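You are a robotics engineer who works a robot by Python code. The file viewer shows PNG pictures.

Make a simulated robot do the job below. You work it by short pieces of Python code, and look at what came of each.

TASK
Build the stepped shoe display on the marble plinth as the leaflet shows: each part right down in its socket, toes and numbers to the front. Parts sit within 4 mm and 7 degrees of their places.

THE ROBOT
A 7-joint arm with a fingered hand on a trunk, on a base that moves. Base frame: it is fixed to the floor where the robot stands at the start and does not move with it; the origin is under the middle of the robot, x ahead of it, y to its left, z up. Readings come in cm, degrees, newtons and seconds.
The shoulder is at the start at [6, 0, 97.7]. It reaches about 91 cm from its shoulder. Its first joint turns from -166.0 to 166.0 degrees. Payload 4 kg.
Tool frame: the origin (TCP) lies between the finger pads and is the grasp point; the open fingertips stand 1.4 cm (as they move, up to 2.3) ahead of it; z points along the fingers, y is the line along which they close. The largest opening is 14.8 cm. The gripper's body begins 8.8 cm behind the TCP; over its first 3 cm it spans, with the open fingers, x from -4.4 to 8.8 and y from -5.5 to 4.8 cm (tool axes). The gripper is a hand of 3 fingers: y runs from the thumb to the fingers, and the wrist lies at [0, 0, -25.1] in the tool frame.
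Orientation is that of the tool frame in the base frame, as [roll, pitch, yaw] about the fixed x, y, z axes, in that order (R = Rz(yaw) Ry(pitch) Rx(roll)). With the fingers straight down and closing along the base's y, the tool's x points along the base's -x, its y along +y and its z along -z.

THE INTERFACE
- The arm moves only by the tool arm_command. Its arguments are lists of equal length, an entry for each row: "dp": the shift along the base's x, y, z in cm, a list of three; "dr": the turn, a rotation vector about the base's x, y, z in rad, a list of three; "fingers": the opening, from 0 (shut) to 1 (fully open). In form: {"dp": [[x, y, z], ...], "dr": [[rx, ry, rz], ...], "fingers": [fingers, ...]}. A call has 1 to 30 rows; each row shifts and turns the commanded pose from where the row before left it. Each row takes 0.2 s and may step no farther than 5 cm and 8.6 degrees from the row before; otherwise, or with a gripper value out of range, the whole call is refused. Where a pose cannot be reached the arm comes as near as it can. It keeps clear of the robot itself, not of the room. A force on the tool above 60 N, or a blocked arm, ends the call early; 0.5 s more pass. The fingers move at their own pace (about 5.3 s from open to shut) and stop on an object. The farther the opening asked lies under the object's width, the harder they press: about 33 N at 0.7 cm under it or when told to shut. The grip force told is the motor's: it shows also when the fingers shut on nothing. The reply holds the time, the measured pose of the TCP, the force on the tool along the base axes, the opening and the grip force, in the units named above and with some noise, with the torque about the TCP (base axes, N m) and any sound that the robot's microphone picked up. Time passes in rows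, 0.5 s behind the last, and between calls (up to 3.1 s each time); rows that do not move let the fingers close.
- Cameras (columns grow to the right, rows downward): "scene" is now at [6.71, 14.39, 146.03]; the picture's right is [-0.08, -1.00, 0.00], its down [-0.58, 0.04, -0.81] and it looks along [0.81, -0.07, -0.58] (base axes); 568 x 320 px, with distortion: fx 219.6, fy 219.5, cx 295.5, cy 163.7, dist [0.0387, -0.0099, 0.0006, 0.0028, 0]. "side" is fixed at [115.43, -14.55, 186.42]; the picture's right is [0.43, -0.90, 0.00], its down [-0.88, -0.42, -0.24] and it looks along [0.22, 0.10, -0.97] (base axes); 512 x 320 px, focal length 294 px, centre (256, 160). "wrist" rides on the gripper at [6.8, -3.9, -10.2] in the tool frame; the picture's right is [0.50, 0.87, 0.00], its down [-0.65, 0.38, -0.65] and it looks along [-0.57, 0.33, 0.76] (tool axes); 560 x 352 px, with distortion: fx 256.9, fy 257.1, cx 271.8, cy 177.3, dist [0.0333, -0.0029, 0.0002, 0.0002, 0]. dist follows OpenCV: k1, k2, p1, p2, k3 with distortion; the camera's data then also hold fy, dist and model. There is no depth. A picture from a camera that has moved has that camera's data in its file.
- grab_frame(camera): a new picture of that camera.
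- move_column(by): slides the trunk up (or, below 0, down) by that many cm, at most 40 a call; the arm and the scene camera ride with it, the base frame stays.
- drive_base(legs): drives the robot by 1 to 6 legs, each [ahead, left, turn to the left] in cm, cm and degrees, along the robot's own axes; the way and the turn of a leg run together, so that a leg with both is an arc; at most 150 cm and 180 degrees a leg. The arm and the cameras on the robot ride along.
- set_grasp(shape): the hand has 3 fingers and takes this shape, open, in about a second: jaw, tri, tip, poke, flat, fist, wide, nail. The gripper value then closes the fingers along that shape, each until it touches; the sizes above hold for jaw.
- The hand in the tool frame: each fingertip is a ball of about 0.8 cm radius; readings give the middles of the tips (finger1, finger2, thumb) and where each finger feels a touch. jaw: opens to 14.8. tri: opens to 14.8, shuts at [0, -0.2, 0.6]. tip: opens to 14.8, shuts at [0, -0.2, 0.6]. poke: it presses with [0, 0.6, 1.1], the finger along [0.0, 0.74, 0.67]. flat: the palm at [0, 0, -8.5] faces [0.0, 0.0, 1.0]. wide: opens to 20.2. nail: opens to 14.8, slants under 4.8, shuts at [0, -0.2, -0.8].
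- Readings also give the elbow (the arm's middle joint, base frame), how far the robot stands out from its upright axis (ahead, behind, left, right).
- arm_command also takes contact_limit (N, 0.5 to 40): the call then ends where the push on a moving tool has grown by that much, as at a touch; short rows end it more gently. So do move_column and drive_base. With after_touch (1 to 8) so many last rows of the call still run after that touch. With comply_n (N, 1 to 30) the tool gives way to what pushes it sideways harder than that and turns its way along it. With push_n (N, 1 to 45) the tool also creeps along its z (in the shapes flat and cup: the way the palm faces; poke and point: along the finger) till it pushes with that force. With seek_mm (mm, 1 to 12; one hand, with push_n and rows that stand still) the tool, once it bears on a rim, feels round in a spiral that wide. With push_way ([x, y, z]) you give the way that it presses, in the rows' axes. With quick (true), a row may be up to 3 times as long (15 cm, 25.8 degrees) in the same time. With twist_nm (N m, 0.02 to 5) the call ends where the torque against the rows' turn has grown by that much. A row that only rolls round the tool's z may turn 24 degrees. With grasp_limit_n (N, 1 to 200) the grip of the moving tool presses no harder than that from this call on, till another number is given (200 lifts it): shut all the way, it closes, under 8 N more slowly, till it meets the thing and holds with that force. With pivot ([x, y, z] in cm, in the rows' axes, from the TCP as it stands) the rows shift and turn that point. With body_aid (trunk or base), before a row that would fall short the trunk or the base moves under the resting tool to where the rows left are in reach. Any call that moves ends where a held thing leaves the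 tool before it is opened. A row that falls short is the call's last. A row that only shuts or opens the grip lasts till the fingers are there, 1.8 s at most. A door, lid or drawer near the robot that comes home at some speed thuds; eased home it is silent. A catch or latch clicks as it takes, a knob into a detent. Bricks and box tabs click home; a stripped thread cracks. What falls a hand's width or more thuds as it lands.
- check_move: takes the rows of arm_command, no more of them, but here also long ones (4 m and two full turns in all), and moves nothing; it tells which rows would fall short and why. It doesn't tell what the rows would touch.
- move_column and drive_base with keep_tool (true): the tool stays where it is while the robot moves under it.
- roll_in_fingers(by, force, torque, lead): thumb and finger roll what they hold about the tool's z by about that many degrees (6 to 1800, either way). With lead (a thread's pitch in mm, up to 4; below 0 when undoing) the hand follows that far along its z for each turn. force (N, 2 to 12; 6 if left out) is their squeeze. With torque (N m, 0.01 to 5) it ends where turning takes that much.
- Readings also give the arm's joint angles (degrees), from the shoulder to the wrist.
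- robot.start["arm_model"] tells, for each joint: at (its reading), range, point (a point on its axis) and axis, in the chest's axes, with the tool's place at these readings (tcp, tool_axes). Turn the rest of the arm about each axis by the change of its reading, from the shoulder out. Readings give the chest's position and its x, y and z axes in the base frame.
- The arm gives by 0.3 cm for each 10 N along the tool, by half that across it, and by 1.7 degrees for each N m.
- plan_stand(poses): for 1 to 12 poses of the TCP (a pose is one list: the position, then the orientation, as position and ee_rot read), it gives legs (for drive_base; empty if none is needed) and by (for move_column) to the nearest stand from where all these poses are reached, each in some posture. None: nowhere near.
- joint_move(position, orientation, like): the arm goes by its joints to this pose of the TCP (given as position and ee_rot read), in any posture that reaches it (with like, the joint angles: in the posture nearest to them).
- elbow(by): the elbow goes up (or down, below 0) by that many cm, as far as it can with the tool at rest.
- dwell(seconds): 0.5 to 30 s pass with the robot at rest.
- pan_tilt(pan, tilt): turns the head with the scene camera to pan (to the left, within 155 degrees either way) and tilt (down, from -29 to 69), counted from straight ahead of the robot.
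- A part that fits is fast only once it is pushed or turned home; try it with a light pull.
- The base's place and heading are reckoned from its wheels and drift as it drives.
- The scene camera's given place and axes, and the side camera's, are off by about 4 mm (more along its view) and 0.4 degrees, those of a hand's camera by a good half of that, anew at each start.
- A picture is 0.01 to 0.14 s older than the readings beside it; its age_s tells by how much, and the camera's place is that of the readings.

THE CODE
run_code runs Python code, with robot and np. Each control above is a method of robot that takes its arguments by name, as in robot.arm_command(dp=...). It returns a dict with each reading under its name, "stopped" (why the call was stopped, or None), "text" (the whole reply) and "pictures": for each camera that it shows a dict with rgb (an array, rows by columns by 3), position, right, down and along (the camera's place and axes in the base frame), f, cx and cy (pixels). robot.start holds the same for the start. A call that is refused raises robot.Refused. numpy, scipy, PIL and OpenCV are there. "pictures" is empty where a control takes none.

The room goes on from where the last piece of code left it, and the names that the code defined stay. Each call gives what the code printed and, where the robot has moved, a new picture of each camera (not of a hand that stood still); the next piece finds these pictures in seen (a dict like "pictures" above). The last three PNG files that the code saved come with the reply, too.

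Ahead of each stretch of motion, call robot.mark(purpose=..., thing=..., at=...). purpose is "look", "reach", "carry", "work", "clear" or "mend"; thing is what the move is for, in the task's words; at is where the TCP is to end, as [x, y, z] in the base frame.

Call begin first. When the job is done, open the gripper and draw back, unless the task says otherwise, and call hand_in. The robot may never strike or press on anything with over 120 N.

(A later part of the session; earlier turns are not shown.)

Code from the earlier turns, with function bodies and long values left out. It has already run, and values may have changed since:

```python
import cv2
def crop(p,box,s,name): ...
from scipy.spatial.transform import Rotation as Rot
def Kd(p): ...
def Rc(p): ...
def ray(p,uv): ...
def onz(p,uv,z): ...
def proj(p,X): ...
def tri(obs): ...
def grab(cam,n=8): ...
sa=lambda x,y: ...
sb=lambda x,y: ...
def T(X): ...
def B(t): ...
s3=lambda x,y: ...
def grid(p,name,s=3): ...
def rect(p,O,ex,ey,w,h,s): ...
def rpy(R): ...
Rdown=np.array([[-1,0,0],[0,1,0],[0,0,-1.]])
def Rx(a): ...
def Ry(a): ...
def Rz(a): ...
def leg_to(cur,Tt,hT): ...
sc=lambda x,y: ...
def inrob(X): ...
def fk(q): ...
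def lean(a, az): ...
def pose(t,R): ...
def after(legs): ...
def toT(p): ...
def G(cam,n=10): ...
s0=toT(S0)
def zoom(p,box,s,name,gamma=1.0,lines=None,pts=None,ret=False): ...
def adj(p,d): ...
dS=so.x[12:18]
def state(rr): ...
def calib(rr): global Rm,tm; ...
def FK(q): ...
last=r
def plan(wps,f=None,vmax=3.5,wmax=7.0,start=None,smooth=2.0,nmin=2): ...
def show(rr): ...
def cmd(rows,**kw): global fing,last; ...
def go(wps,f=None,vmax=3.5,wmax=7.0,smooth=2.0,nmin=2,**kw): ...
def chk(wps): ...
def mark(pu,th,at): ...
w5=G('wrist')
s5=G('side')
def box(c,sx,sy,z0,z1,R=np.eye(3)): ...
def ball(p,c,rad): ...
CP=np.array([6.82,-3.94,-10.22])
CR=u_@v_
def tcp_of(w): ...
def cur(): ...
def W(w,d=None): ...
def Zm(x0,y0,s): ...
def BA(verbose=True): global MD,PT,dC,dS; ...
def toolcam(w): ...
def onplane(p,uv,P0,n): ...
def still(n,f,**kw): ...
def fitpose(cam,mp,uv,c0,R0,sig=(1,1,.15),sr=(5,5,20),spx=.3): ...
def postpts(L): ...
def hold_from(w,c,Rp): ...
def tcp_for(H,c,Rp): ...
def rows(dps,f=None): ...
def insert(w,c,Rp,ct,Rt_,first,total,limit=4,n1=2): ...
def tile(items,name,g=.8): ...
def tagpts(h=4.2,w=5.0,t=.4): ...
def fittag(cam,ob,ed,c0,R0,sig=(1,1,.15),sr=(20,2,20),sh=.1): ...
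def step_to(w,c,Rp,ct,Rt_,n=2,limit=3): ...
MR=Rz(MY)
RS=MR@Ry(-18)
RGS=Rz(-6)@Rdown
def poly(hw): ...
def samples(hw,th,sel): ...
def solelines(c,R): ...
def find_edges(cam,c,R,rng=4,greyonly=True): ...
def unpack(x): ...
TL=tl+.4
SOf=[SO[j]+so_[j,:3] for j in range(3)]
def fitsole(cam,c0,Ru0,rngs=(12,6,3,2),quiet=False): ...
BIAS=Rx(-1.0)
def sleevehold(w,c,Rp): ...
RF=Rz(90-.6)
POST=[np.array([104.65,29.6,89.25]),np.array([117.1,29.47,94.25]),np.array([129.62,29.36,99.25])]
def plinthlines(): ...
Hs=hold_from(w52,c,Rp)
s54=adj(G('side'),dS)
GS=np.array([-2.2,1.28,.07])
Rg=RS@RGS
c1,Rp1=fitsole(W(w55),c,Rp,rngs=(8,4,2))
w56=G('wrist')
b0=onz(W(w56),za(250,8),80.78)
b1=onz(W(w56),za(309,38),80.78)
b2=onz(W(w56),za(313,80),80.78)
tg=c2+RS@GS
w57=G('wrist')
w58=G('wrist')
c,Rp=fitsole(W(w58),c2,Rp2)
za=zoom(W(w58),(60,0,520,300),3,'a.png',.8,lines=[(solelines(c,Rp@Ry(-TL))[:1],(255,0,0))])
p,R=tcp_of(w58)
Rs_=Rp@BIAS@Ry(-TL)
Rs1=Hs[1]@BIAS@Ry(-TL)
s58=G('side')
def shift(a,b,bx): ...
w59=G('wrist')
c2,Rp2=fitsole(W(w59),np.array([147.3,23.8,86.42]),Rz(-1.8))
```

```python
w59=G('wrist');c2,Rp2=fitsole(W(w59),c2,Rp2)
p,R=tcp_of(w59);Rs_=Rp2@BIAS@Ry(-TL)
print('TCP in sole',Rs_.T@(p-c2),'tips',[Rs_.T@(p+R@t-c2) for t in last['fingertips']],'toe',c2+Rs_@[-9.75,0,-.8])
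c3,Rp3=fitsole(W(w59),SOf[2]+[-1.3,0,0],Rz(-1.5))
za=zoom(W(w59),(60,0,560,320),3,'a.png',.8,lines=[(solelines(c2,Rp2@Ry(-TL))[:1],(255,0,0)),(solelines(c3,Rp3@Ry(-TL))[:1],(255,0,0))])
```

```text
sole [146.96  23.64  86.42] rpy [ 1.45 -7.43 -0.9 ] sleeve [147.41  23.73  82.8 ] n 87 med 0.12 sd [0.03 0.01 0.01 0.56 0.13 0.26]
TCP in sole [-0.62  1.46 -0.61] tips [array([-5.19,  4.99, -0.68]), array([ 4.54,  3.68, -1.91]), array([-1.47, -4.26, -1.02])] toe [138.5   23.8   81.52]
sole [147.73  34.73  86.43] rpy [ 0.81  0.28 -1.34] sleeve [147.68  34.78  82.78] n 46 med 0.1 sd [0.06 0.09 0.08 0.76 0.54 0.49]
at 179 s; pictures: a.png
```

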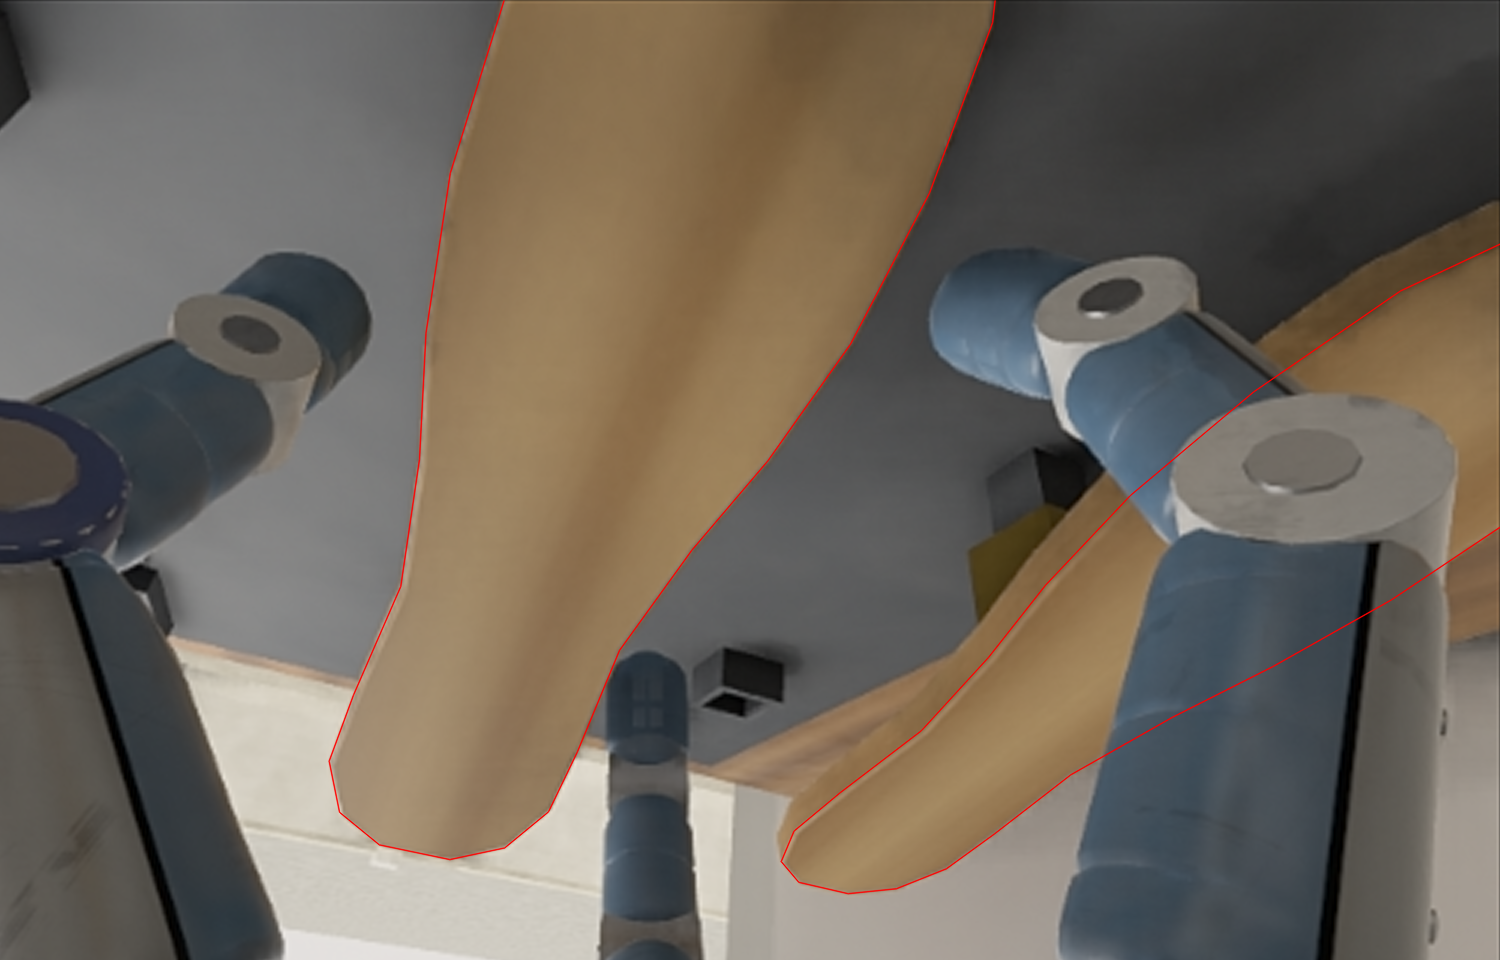

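```python
RS2=Rp2@BIAS@Ry(-TL)
GS=np.array([-2.2,1.1,.25]);RGS=Rx(2)@Rz(-6)@Rdown
Rg=RS2@RGS;tg=c2+RS2@GS
mark("reach","second shoe sole",tg)
go([(tg,Rg)],vmax=1.0,wmax=4)
w60=G('wrist');p,R=tcp_of(w60);c2,Rp2=fitsole(W(w60),c2,Rp2,rngs=(8,4,2))
Rs_=Rp2@BIAS@Ry(-TL)
print('TCP in sole',Rs_.T@(p-c2),'tips',[Rs_.T@(p+R@t-c2) for t in last['fingertips']])
```

```text
t 180.2 stopped None | TCP [144.92  24.87  85.85] z [ 42.47   3.9  -90.45] x [-90.07  11.86 -41.79] | F [-0.65  0.16 -0.3 ] Tq [ 0.   -0.01 -0.03] gap 9.99 grip 0.0
   q [-21.5, 56.9, -21.0, 86.0, -11.9, 40.5, 22.9] elbow [130.51   0.06 130.37] tips [[4.94, 2.92, 0.61], [-4.96, 2.89, 0.61], [0.04, -5.77, 0.59]] base [127.76, -65.2, 74.8] chest [127.59, -65.03, 114.78]
   >> joints allow a turn about the tool's z of: [190.0, -220.0]
sole [146.89  23.69  86.53] rpy [ 1.76 -7.52 -0.62] sleeve [147.34  23.8   82.91] n 98 med 0.1 sd [0.02 0.01 0.02 0.61 0.16 0.26]
TCP in sole [-2.19  1.18  0.21] tips [array([-6.8 ,  4.62, -0.26]), array([ 3.04,  3.55, -0.37]), array([-2.84, -4.53, -0.55])]
at 180 s; pictures: scene, wrist, side
```

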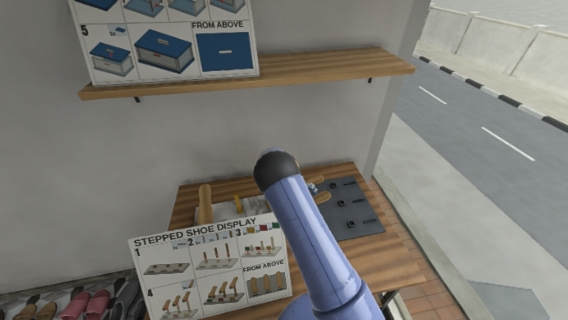

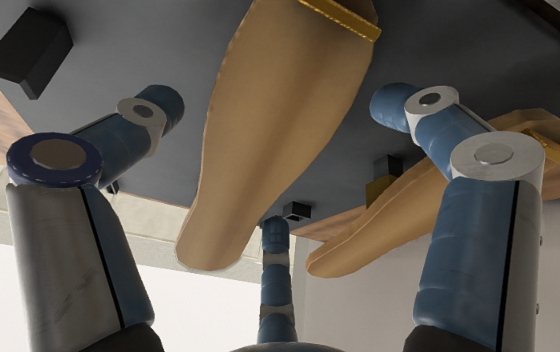

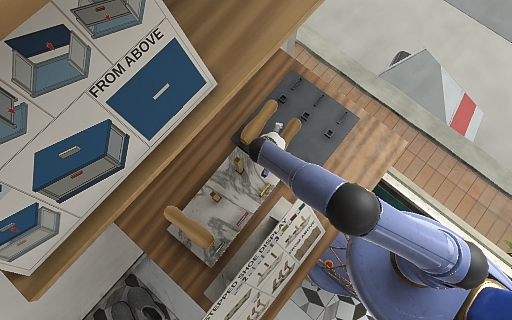

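```python
rr=still(1,0.0,grasp_limit_n=7.5)
w61=G('wrist');p,R=tcp_of(w61);c,Rp=fitsole(W(w61),c2,Rp2)
Rs_=Rp@BIAS@Ry(-TL)
print('tips',[Rs_.T@(p+R@t-c) for t in last['fingertips']]);print('touch',[Rs_.T@(p+R@t-c) for t in last['touch'] if t])
za=zoom(W(w61),(60,0,520,300),2.5,'a.png',.8,lines=[(solelines(c,Rp@Ry(-TL))[:1],(255,0,0))])
```

```text
t 185.5 stopped None | TCP [144.94  25.01  85.86] z [ 42.49   3.75 -90.45] x [-90.03  12.17 -41.79] | F [2.41 2.92 0.8 ] Tq [ 0.    0.   -0.01] gap 5.72 grip 7.7
   q [-21.4, 56.9, -21.1, 85.8, -11.9, 40.6, 22.9] elbow [130.53   0.43 130.25] tips [[2.78, 1.78, 0.44], [-1.39, 1.44, 0.75], [0.08, -4.84, 0.48]] base [127.76, -65.2, 74.8] chest [127.61, -65.03, 114.78]
   >> mean force: [1.45, 1.67, 0.9]
   >> touch: [[2.72, 1.15, 0.54], [-1.26, 0.93, 0.82], [0.13, -4.21, 0.55]]
   >> joints allow a turn about the tool's z of: [190.0, -220.0]
sole [146.56  23.54  86.49] rpy [ 3.19 -8.01 -0.94] sleeve [147.04  23.74  82.88] n 85 med 0.14 sd [0.02 0.01 0.02 0.83 0.17 0.37]
tips [array([-4.53,  3.62, -0.26]), array([-0.42,  2.89, -0.65]), array([-2.47, -3.22, -0.4 ])]
touch [array([-4.53,  2.99, -0.37]), array([-0.6 ,  2.4 , -0.72]), array([-2.46, -2.59, -0.46])]
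at 186 s; pictures: scene, wrist, side, a.png
```

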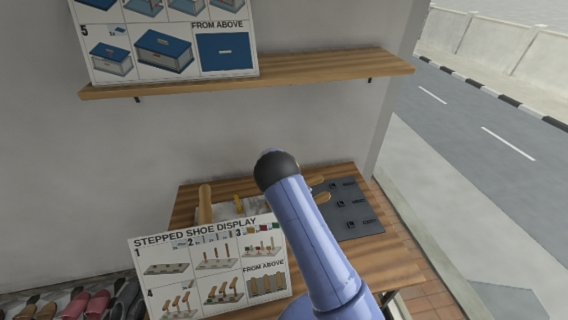

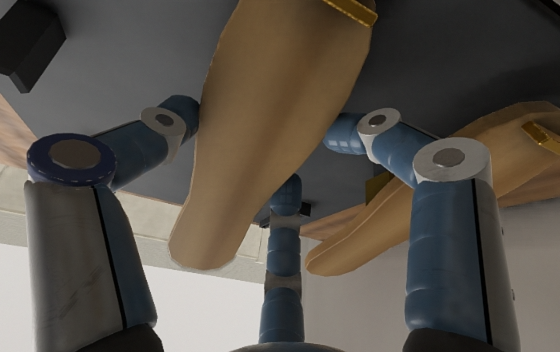

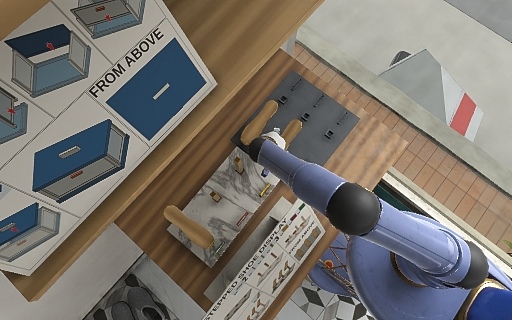

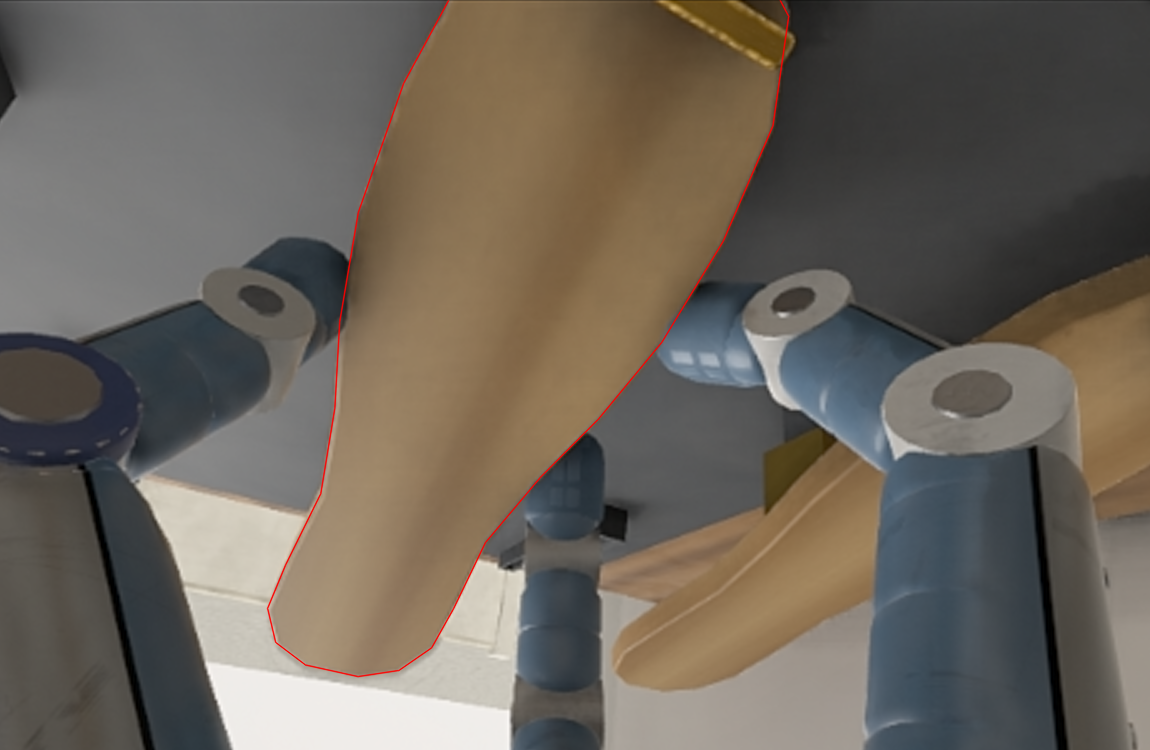

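```python
Hs=hold_from(w61,c,Rp)
piv=c+Rp@BIAS@[0,0,-2.7];Hp=hold_from(w61,piv,Rp@BIAS)
tg,Rt=tcp_for(Hp,piv+[.15,.22,.35],Rz(rpy(Rp)[2]))
rv=Rot.from_matrix(Rt@R.T).as_rotvec()
mark("carry","second shoe sole",[115.4,27.6,95.3])
rw=rows([(tg-p)/3]*3+[[.02,.05,.4],[0,0,.6],[0,0,.8],[0,0,1.2],[0,0,1.6],[0.3,0,1.6],[.3,0,.8]]);rw['dr'][:3]=[[float(a) for a in B(rv/3)]]*3
cmd(rw)
w62=G('wrist');p,R=tcp_of(w62);c,Rp=fitsole(W(w62),p+R@Hs[0],R@Hs[1])
Rs_=Rp@BIAS@Ry(-TL)
print('tips',[Rs_.T@(p+R@t-c) for t in last['fingertips']])
za=zoom(W(w62),(60,0,520,300),2.5,'a.png',.8,lines=[(solelines(c,Rp@Ry(-TL))[:1],(255,0,0))])
```

```text
t 187.9 stopped None | TCP [145.87  25.18  93.45] z [ 29.65   0.66 -95.5 ] x [-94.96  10.82 -29.4 ] | F [ 0.06 -0.7  -1.6 ] Tq [ 0.03 -0.02  0.02] gap 5.87 grip 7.3
   q [-12.8, 46.9, -15.0, 84.4, -8.4, 49.6, 12.0] elbow [135.24  -2.18 135.14] tips [[2.94, 1.44, 0.51], [-1.33, 1.18, 0.77], [-0.02, -4.96, 0.62]] base [127.76, -65.2, 74.8] chest [127.59, -65.04, 114.78]
   >> touch: [[2.92, 0.82, 0.46], [-1.17, 0.68, 0.74], [0.12, -4.53, 0.59]]
   >> joints allow a turn about the tool's z of: [200.0, -210.0]
sole [147.5   23.47  93.84] rpy [ 1.54 -1.09  1.45] sleeve [147.54  23.57  90.19] n 79 med 0.18 sd [0.02 0.01 0.02 0.61 0.13 0.19]
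tips [array([-4.43,  3.65, -0.33]), array([-0.24,  2.84, -0.7 ]), array([-2.33, -3.08, -0.45])]
at 188 s; pictures: scene, wrist, side, a.png
```

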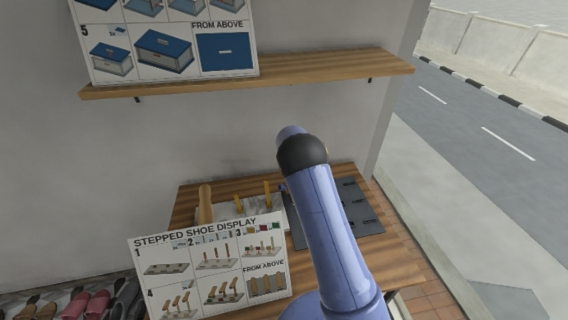

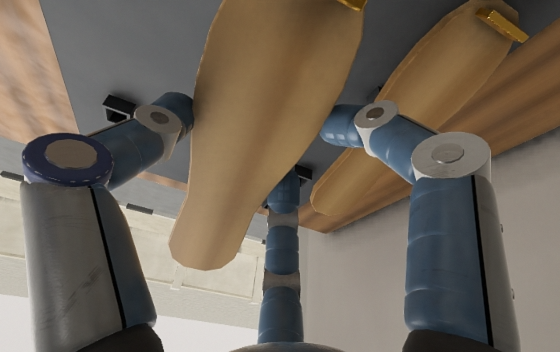

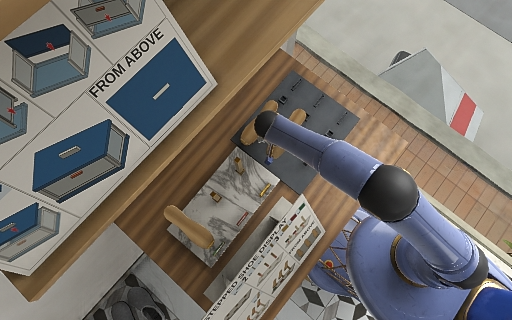

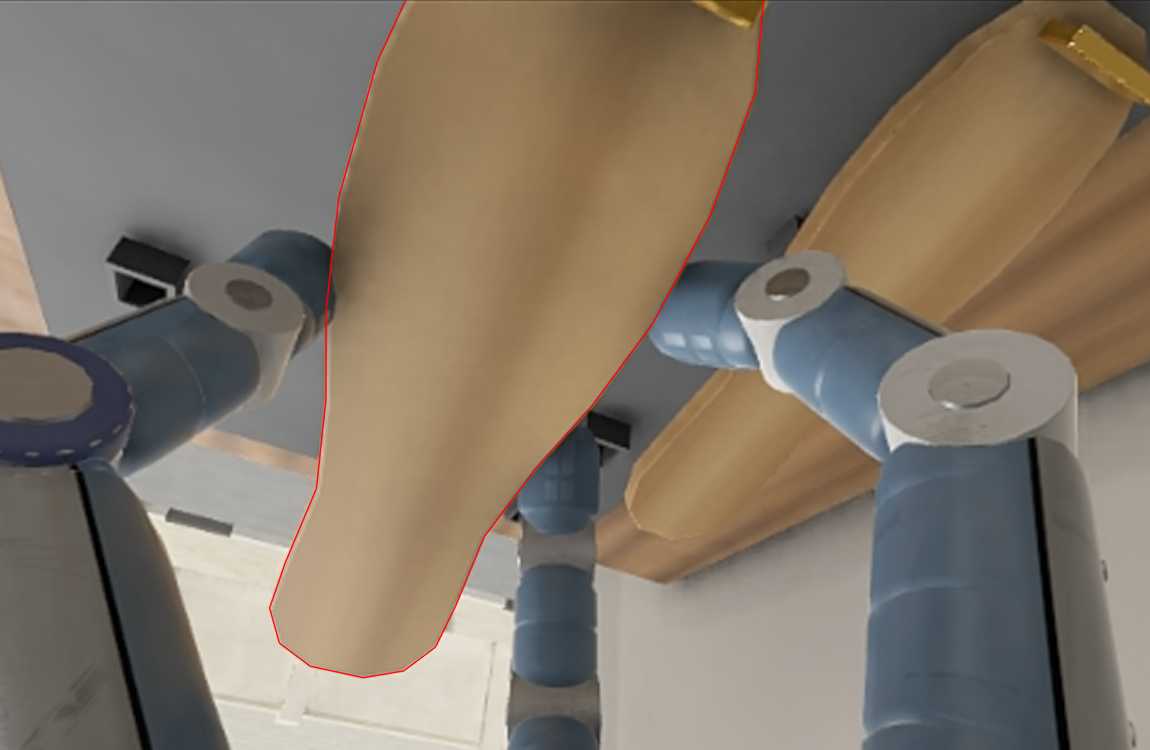

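```python
Hs=hold_from(w62,c,Rp);H=sleevehold(w62,c,Rp)
tg,Rt=tcp_for(H,POST[1]+[0,0,1.0],RF);print(tg,Rt[:,2])
wps=[([147,25.2,99],Rz(15)@R),([145,25.3,105],Rt),([124,25.8,105],Rt),(tg+[2,-.2,4.2],Rt),(tg+[.2,0,1.2],Rt),(tg,Rt)]
print(len(plan(wps,None,2.7,7,None,1.2)['dp']))
go(wps,vmax=2.7,wmax=7,smooth=1.2)
w63=G('wrist');p,R=tcp_of(w63);print(p,'sleeve',p+R@H[0],np.array(rpy(R@H[1])))
c,Rp=fitsole(W(w63),p+R@Hs[0],R@Hs[1],rngs=(8,4,2))
def vis(cam,L):
    out=[]
    for seg in L:
        seg=np.array(seg)
        for a,b in zip(seg[:-1],seg[1:]):
            X=a+np.linspace(0,1,30)[:,None]*(b-a);d=X-cam['position'];ok=d@cam['along']>.55*np.linalg.norm(d,axis=1)
            if ok.sum()>1: out.append(X[ok])
    return out
za=zoom(W(w63),(0,0,560,300),3.3,'a.png',.8,lines=[(solelines(c,Rp@Ry(-TL))[:1],(255,0,0)),(vis(W(w63),solelines(c1,Rp1@Ry(-TL))[:1]),(255,0,255)),(vis(W(w63),plinthlines()),(0,255,255))])
```

```text
[115.23  27.88  98.49] [ 0.01  0.28 -0.96]
27
t 193.7 stopped None | TCP [115.23  27.99  98.4 ] z [  1.44  27.98 -96.  ] x [-13.86 -95.02 -27.9 ] | F [ 0.5 -0.4 -1. ] Tq [-0.01  0.04 -0.02] gap 5.87 grip 7.1
   q [-21.2, 44.2, 11.3, 78.3, -22.2, 45.8, -41.6] elbow [129.77  -4.45 136.39] tips [[2.94, 1.44, 0.51], [-1.33, 1.18, 0.77], [-0.02, -4.96, 0.62]] base [127.76, -65.2, 74.8] chest [127.58, -65.04, 114.78]
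   >> touch: [[2.92, 0.77, 0.5], [-1.19, 0.71, 0.64], [0.13, -4.42, 0.61]]
   >> joints allow a turn about the tool's z of: [260.0, -150.0]
[115.04  27.79  98.33] sleeve [116.92  29.37  95.09] [-0.28  0.11 89.34]
sole [116.9   29.41  98.78] rpy [ 0.09  0.68 89.03] sleeve [116.9   29.34  95.13] n 74 med 0.12 sd [0.01 0.03 0.02 0.18 0.61 0.18]
at 194 s; pictures: scene, wrist, side, a.png
```

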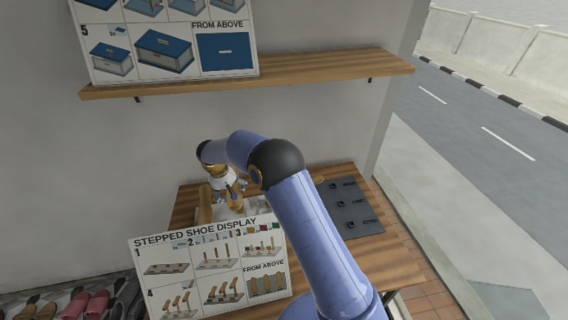

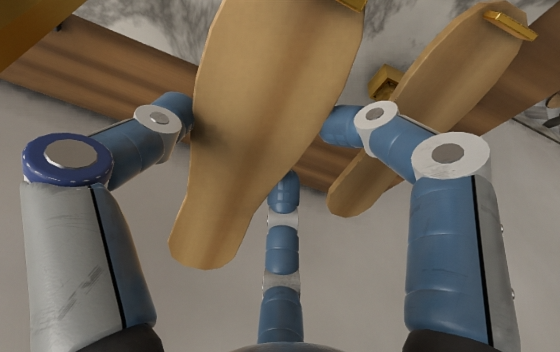

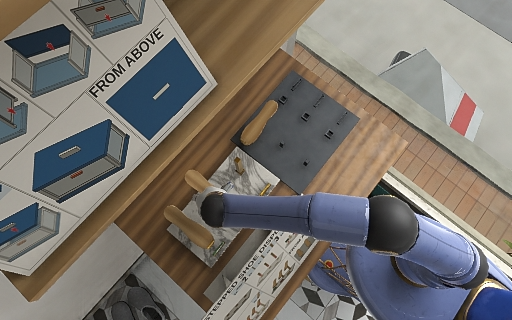

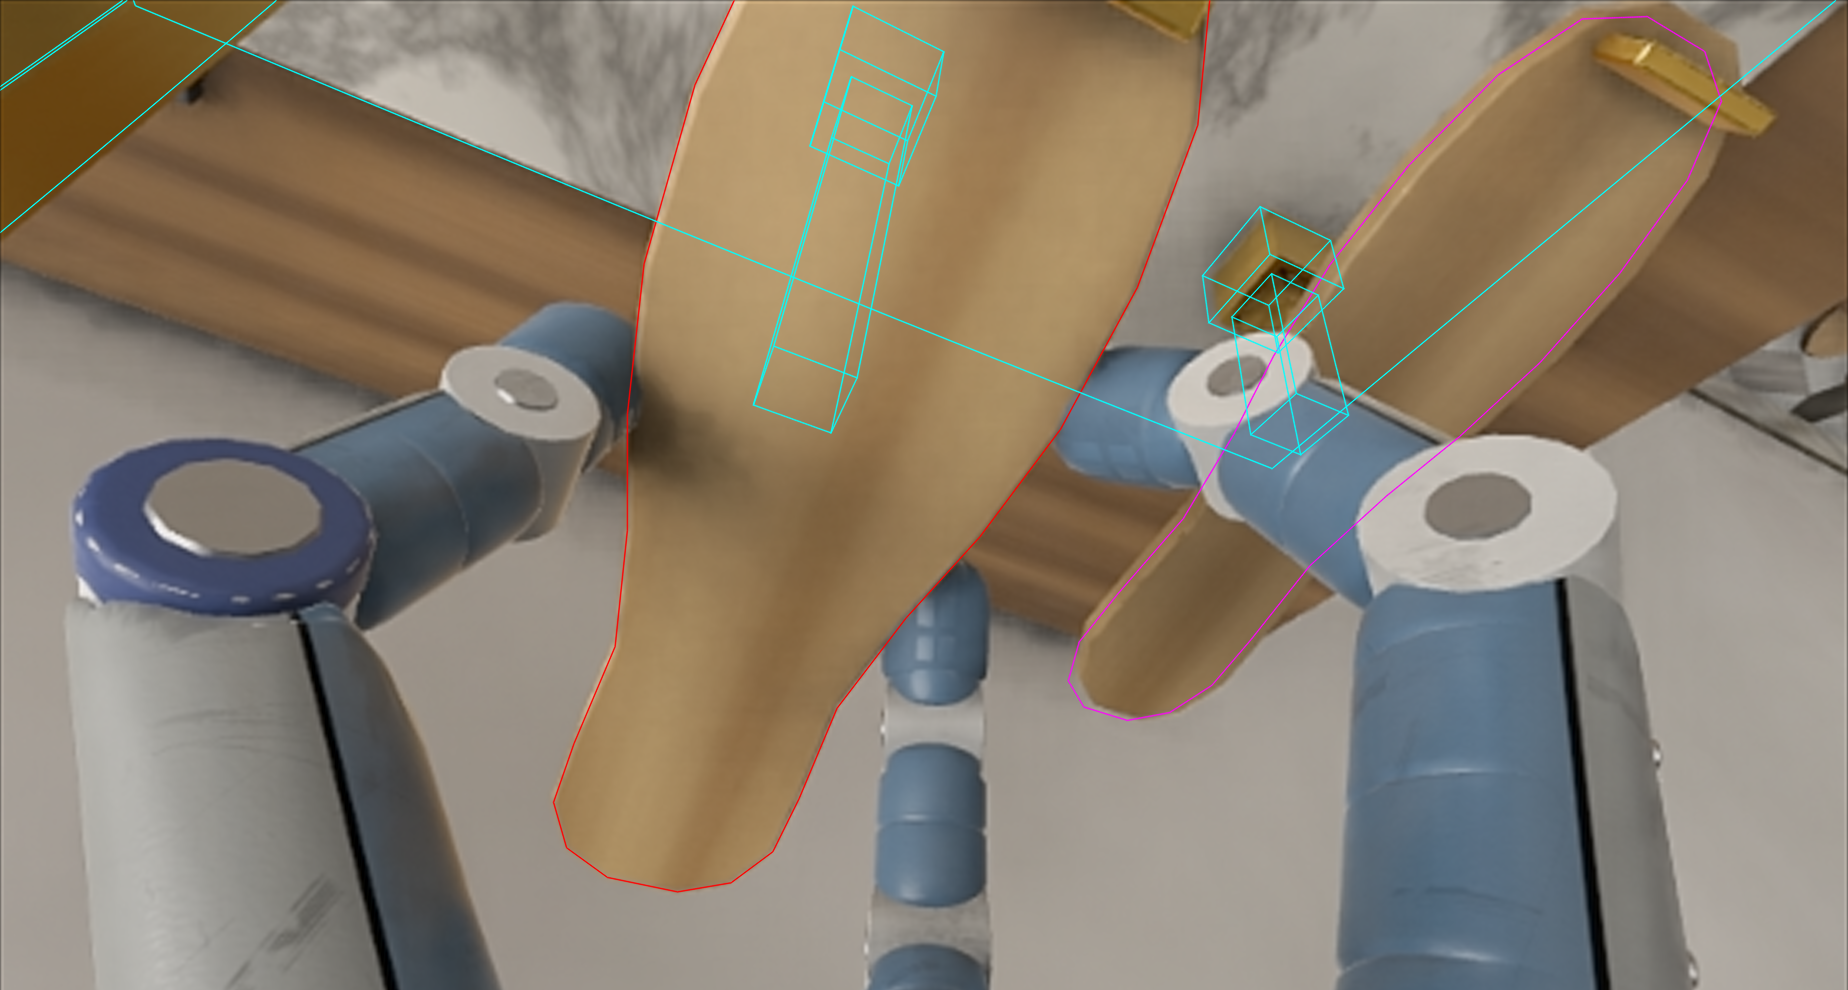

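```python
print('back edge',onz(W(w63),za(300,68),82.22),onz(W(w63),za(640,207),82.22),'left edge',onz(W(w63),za(1845,0),82.22))
print('L post back-left edge',onplane(W(w63),za(0,240),[129.62,30.16,0],np.array([0,1.,0])),onplane(W(w63),za(285,0),[129.62,30.16,0],np.array([0,1.,0])))
fitsole(W(w63),c1,Rp1)
H2=sleevehold(w63,c,Rp);print('sleeve',p+R@H2[0],np.array(rpy(R@H2[1])))
zb=tile([(W(w63),(355,52,415,110),12),(W(w63),(355,52,415,110),12,[(vis(W(w63),plinthlines()),(0,255,255))])],'a.png',.7)
```

```text
back edge [132.29  36.15  82.22] [122.78  36.18  82.22] left edge [97.92 19.58 82.22]
L post back-left edge [128.74  30.16  96.29] [128.71  30.16  88.27]
sole [104.46  29.56  90.92] rpy [ 1.63  0.53 90.2 ] sleeve [104.36  29.5   87.27] n 36 med 0.09 sd [0.12 0.08 0.2  1.54 1.37 0.85]
sleeve [116.96  29.34  95.13] [-0.91  0.68 89.03]
at 194 s; pictures: a.png
```

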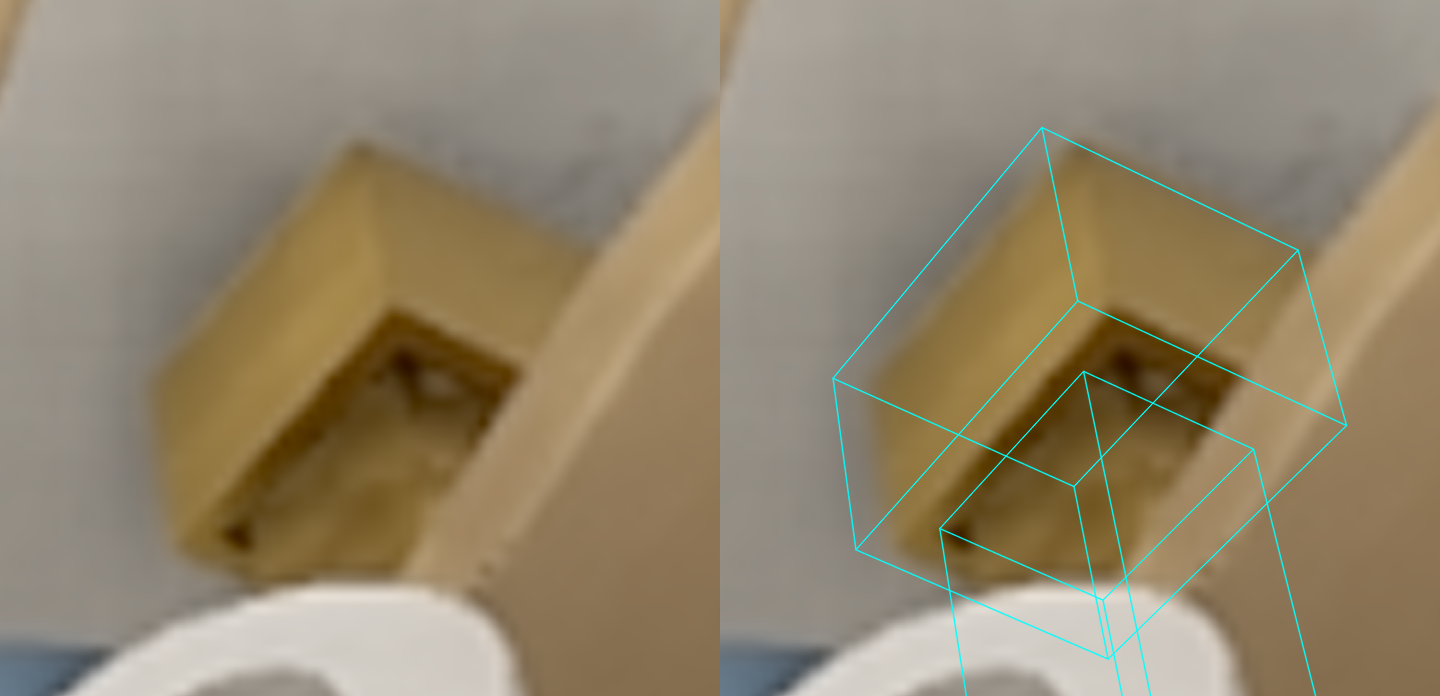

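```python
Hs=hold_from(w63,c,Rp);H=H2
cmd(rows([[-.04,0,-.35],[0,0,-.3]]+[[0,0,-.28]]*11),contact_limit=4)
w64=G('wrist');p,R=tcp_of(w64);print(p,'sleeve',p+R@H[0],np.array(rpy(R@H[1])))
c,Rp=fitsole(W(w64),p+R@Hs[0],R@Hs[1],rngs=(8,4,2))
za=zoom(W(w64),(0,0,560,300),2.5,'a.png',.8,lines=[(solelines(c,Rp@Ry(-TL))[:1],(255,0,0))])
```

```text
t 196.7 stopped stopped in row 13: the force on the tool changed by as much as was asked; the commanded pose now lies on the row's line, as far along as the tool got | TCP [115.29  27.89  95.42] z [  1.58  27.79 -96.05] x [-13.87 -95.07 -27.73] | F [0.51 0.02 0.8 ] Tq [ 0.01 -0.03 -0.01] gap 5.93 grip 6.8
   q [-21.8, 46.6, 10.3, 79.5, -23.2, 42.2, -40.3] elbow [129.32  -3.75 135.29] tips [[2.94, 1.44, 0.51], [-1.17, 1.22, 0.73], [0.04, -5.11, 0.54]] base [127.76, -65.2, 74.8] chest [127.58, -65.04, 114.78]
   >> touch: [[2.93, 0.67, 0.5], [-1.25, 0.73, 0.68], [0.08, -4.59, 0.61]]
   >> joints allow a turn about the tool's z of: [260.0, -150.0]
   >> stopped in row 13: the force on the tool changed by as much as was asked; the commanded pose now lies on the row's line, as far along as the tool got
[115.1   27.82  95.39] sleeve [117.02  29.37  92.19] [-0.97  0.56 89.11]
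sole [116.99  29.4   95.9 ] rpy [ 0.07 -0.3  89.22] sleeve [116.99  29.39  92.25] n 73 med 0.13 sd [0.01 0.03 0.02 0.2  0.61 0.18]
at 197 s; pictures: scene, wrist, side, a.png
```

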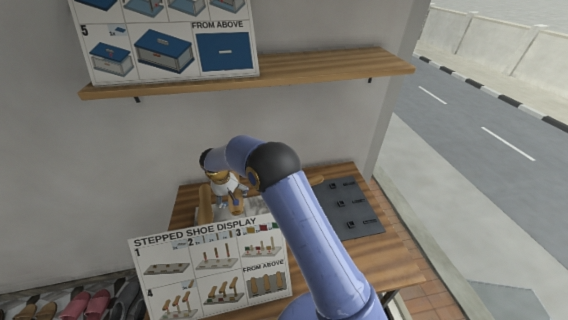

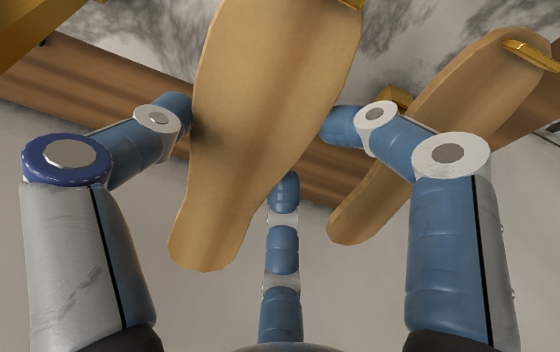

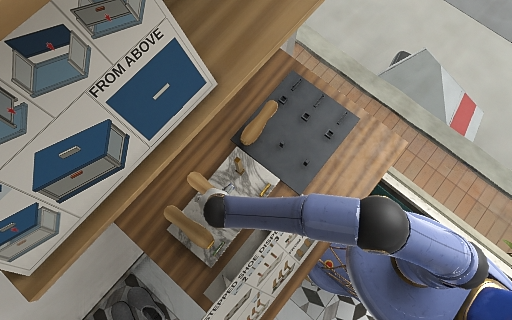

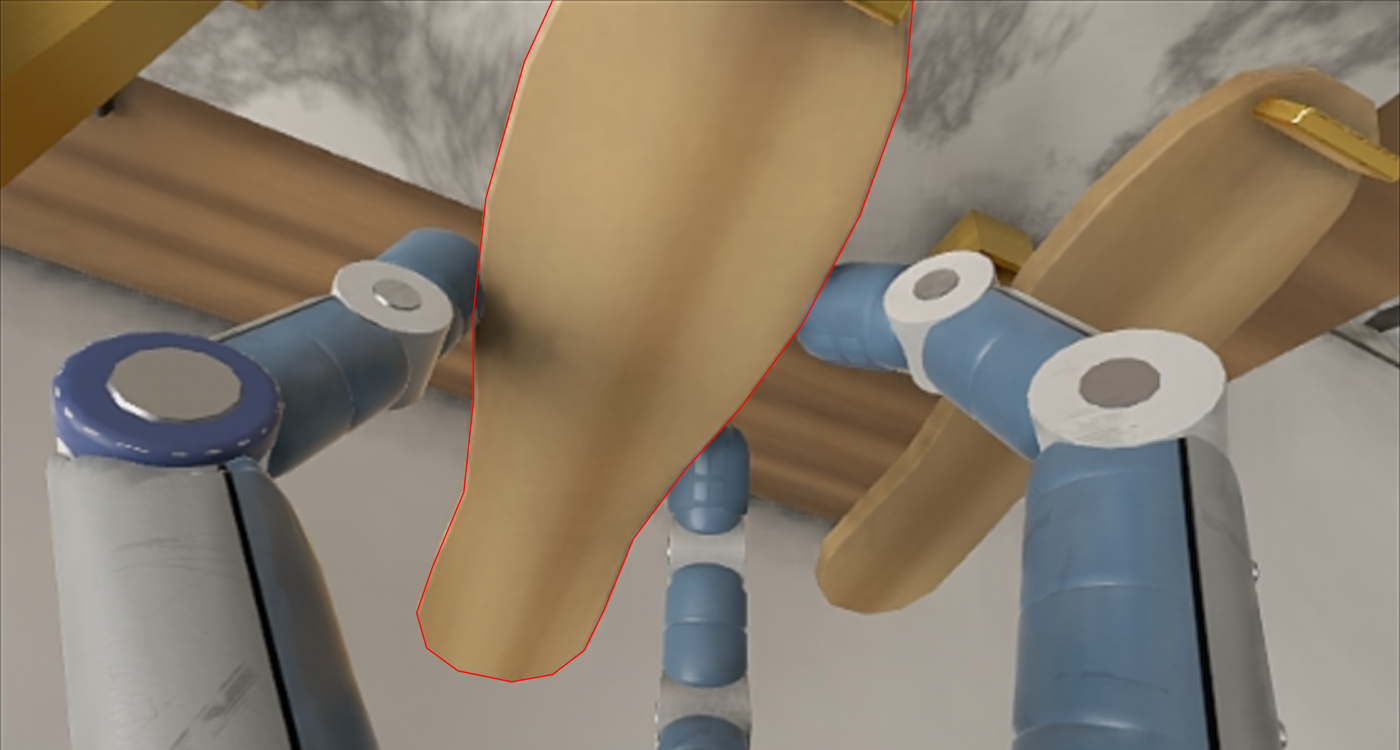

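```python
p,R=cur()
mark("clear","second shoe sole",p+[0,-2,8])
still(1,9.8/14.8)
w65=G('wrist');p,R=tcp_of(w65)
cB,RpB=fitsole(W(w65),c,Rp,rngs=(8,4,2))
def intool(cam,w):
    p,R=tcp_of(w);q=dict(cam);q['position']=R.T@(cam['position']-p)
    for k in ['right','down','along']: q[k]=R.T@cam[k]
    return q
its=[]
for s_,w_ in ((s58,w58),(s5,w5)):
    q=intool(adj(s_,dS),w_);u=proj(q,CP)[0].round().astype(int)
    its.append((q,(u[0]-20,u[1]-20,u[0]+20,u[1]+20),16,[(box(CP,2.6,2.6,-2.2,0,CR.T),(255,0,0))]))
tile(its,'a.png',.7)
c3=np.array([147.45,34.7,86.43]);RS3=Rz(-1.2)@Ry(-TL);Rg=RS3@RGS;tg=c3+RS3@GS
hb=np.array([a for seg in box(CP,2.6,2.6,-2.2,0,CR.T)[:2] for a in seg])
print(tg,(tg+hb@Rg.T).min(0),(tg+hb@Rg.T).max(0))
chk([([136,27,104.5],R),(tg+[3,0,10],Rg),(tg+[.5,0,5],Rg),(tg,Rg)])
```

```text
t 198.4 stopped None | TCP [115.28  27.9   95.39] z [  1.48  27.97 -96.  ] x [-14.03 -95.   -27.9 ] | F [-0.23  0.56  0.2 ] Tq [ 0.01 -0.02 -0.02] gap 10.0 grip 0.1
   q [-21.7, 46.6, 10.4, 79.5, -23.2, 42.2, -40.4] elbow [129.32  -3.75 135.29] tips [[4.85, 2.83, 0.59], [-4.92, 2.85, 0.68], [0.02, -6.3, 0.58]] base [127.76, -65.2, 74.8] chest [127.58, -65.03, 114.78]
   >> mean force: [0.07, 0.15, 0.21]
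   >> joints allow a turn about the tool's z of: [260.0, -150.0]
sole [117.05  29.52  95.9 ] rpy [ 0.22  0.19 88.22] sleeve [117.03  29.48  92.25] n 77 med 0.17 sd [0.01 0.03 0.02 0.2  0.61 0.18]
[145.3   35.85  85.99] [132.42  30.33  92.16] [136.36  34.05  95.76]
every row is in reach
fingertips at the last pose, as now bent (base frame): [[146.6, 6.5, 84.3], [155.3, 3.3, 87.3], [147.9, -3.6, 85.2]]
at 198 s; pictures: scene, wrist, side, a.png
```

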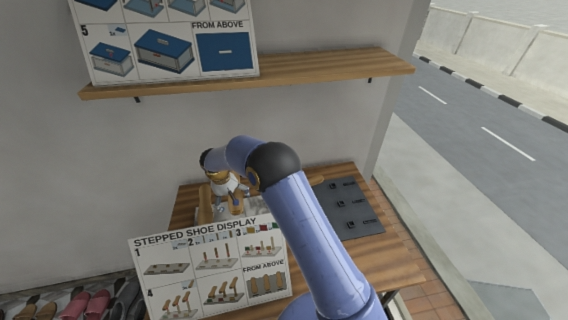

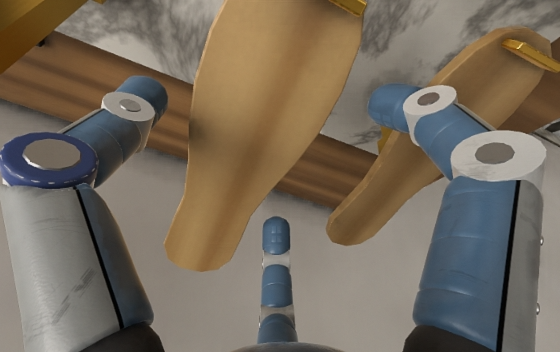

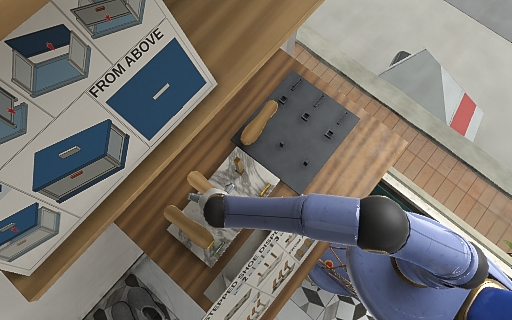

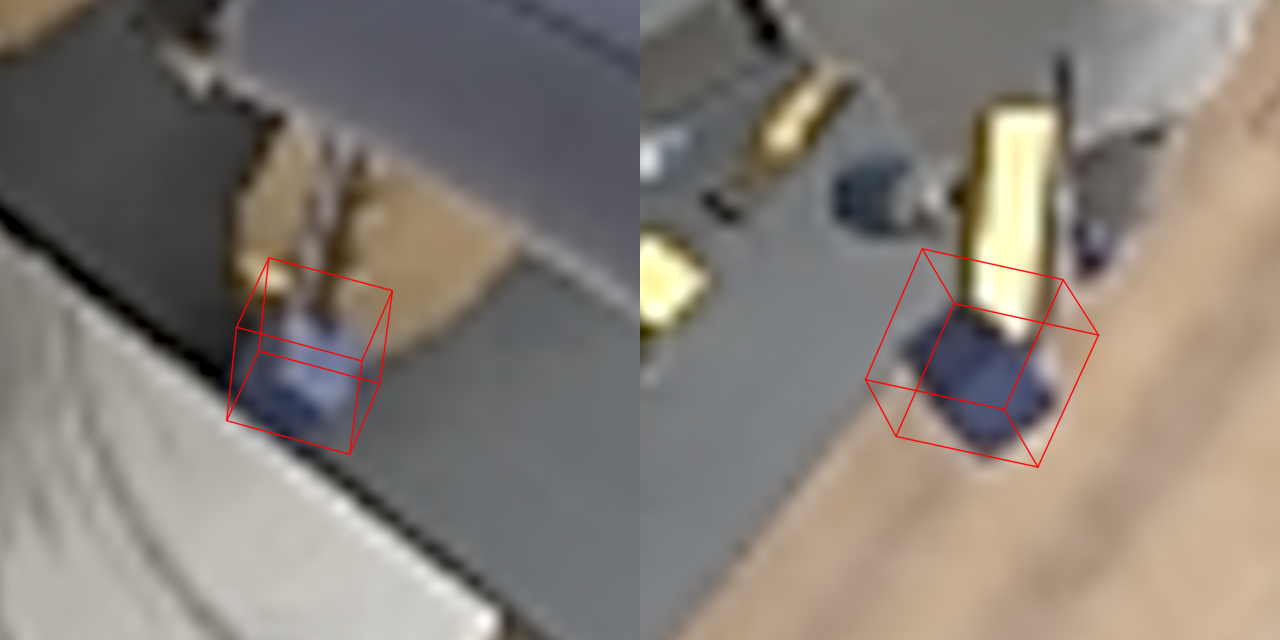

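```python
GS=np.array([-2.0,1.2,.27]);RGS=Rx(2)@Rz(-8.5)@Rdown
Rg=RS3@RGS;tg=c3+RS3@GS;print((tg+hb@Rg.T).min(0))
mark("reach","third shoe sole",tg)
wps=[(p-5*R[:,2],R),([119,25,104.5],R),([137,26,104.8],R),(tg+[3,-1.2,12.5],Rg),(tg+[.5,0,4.5],Rg)]
print(len(plan(wps,None,3.2,7.5,None,1.5)['dp']))
go(wps,vmax=3.2,wmax=7.5,smooth=1.5)
w66=G('wrist');print(tcp_of(w66)[0])
c3,Rp3=fitsole(W(w66),c3,Rz(-1.2))
za=zoom(W(w66),(0,0,560,352),2.5,'a.png',.8,lines=[(solelines(c3,Rp3@Ry(-TL))[:1],(255,0,0))])
```

```text
[132.49  30.83  92.22]
26
t 204.1 stopped None | TCP [146.08  35.97  90.71] z [ 30.76   2.56 -95.12] x [-93.89  17.06 -29.9 ] | F [0.16 0.65 0.4 ] Tq [-0.01  0.01  0.01] gap 9.85 grip 0.1
   q [-7.2, 69.5, -12.4, 43.0, -6.9, 66.9, 13.1] elbow [137.23   3.94 123.04] tips [[4.85, 2.83, 0.59], [-4.92, 2.85, 0.68], [-0.04, -5.66, 0.59]] base [127.76, -65.2, 74.8] chest [127.58, -65.03, 114.79]
   >> joints allow a turn about the tool's z of: [170.0, -200.0]
[146.13  35.95  90.73]
sole [147.2   34.51  86.5 ] rpy [ 7.54 -2.63  0.73] sleeve [147.33  34.99  82.88] n 71 med 0.25 sd [0.08 0.01 0.03 1.62 0.31 0.56]
at 204 s; pictures: scene, wrist, side, a.png
```

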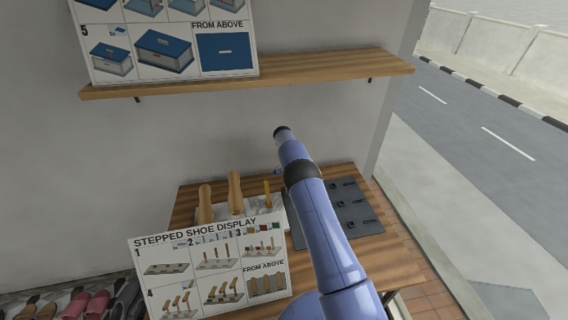

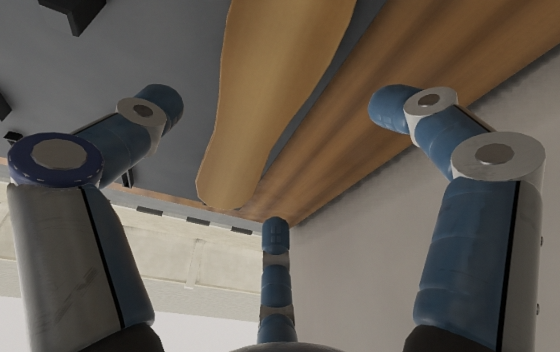

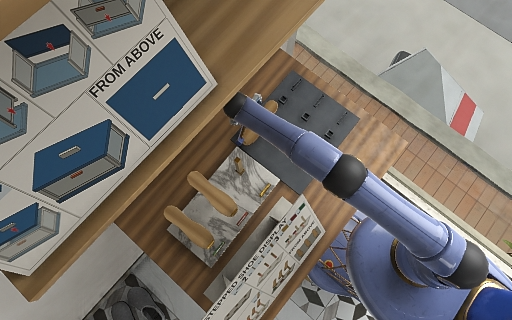

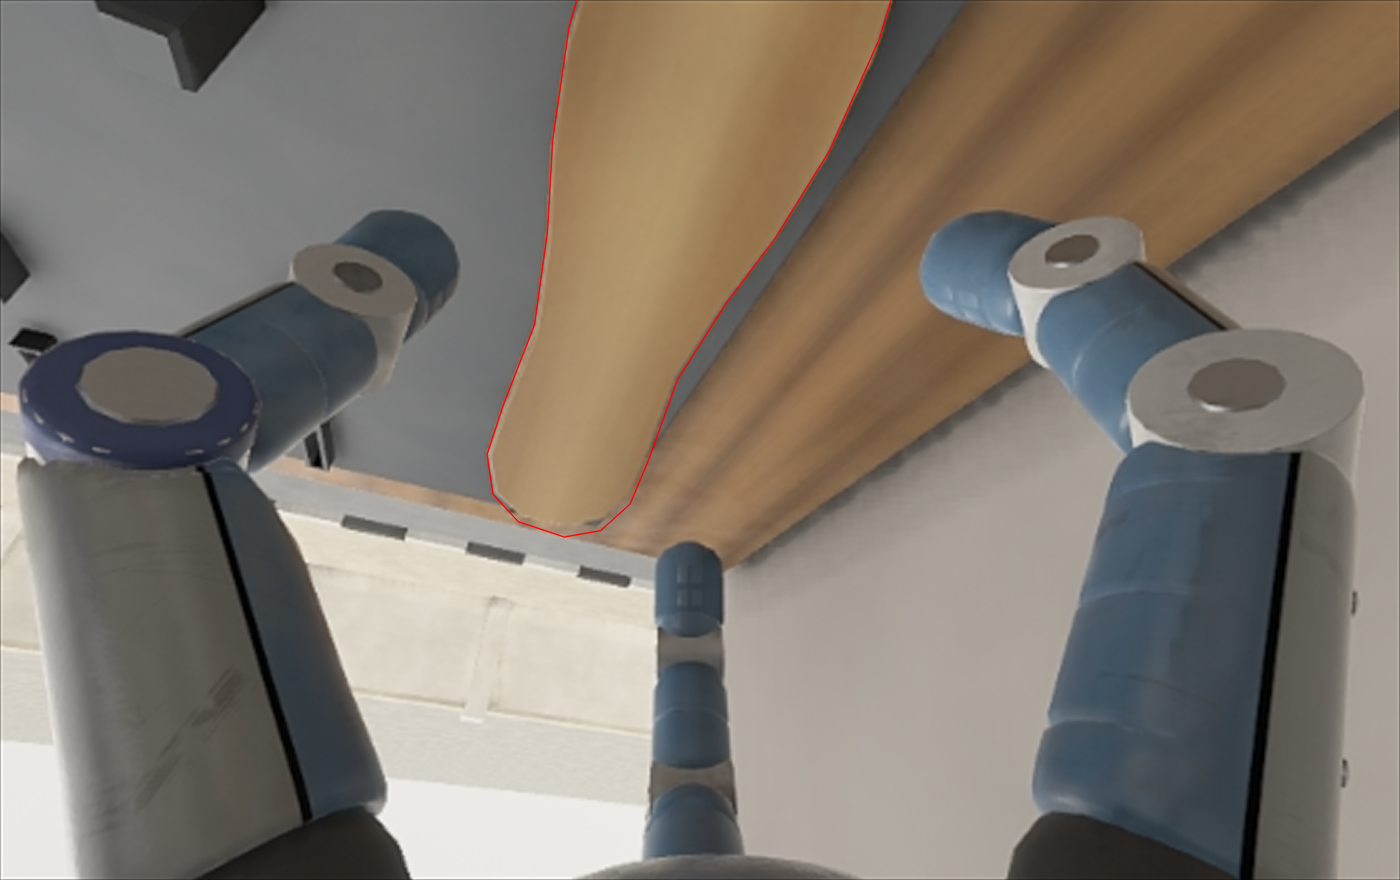

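```python
ca,Ra=fitsole(W(w62),np.array([147.4,34.6,86.43]),Rz(-.5),rngs=(4,3,2))
c3,Rp3=fitsole(W(w66),np.array([147.35,34.55,86.45]),Rz(-.3)@Rx(1),rngs=(2.5,2,2))
za=zoom(W(w66),(180,0,380,230),5,'a.png',.8,lines=[(solelines(c3,Rp3@Ry(-TL))[:1],(255,0,0))])
```

```text
sole [147.51  34.73  86.49] rpy [ 0.99  0.32 -1.32] sleeve [147.46  34.79  82.84] n 38 med 0.05 sd [0.05 0.07 0.09 2.48 1.67 0.43]
sole [147.42  34.56  86.45] rpy [ 0.55  0.54 -1.76] sleeve [147.36  34.6   82.8 ] n 64 med 0.06 sd [0.06 0.02 0.04 2.05 0.59 0.59]
at 204 s; pictures: a.png
```

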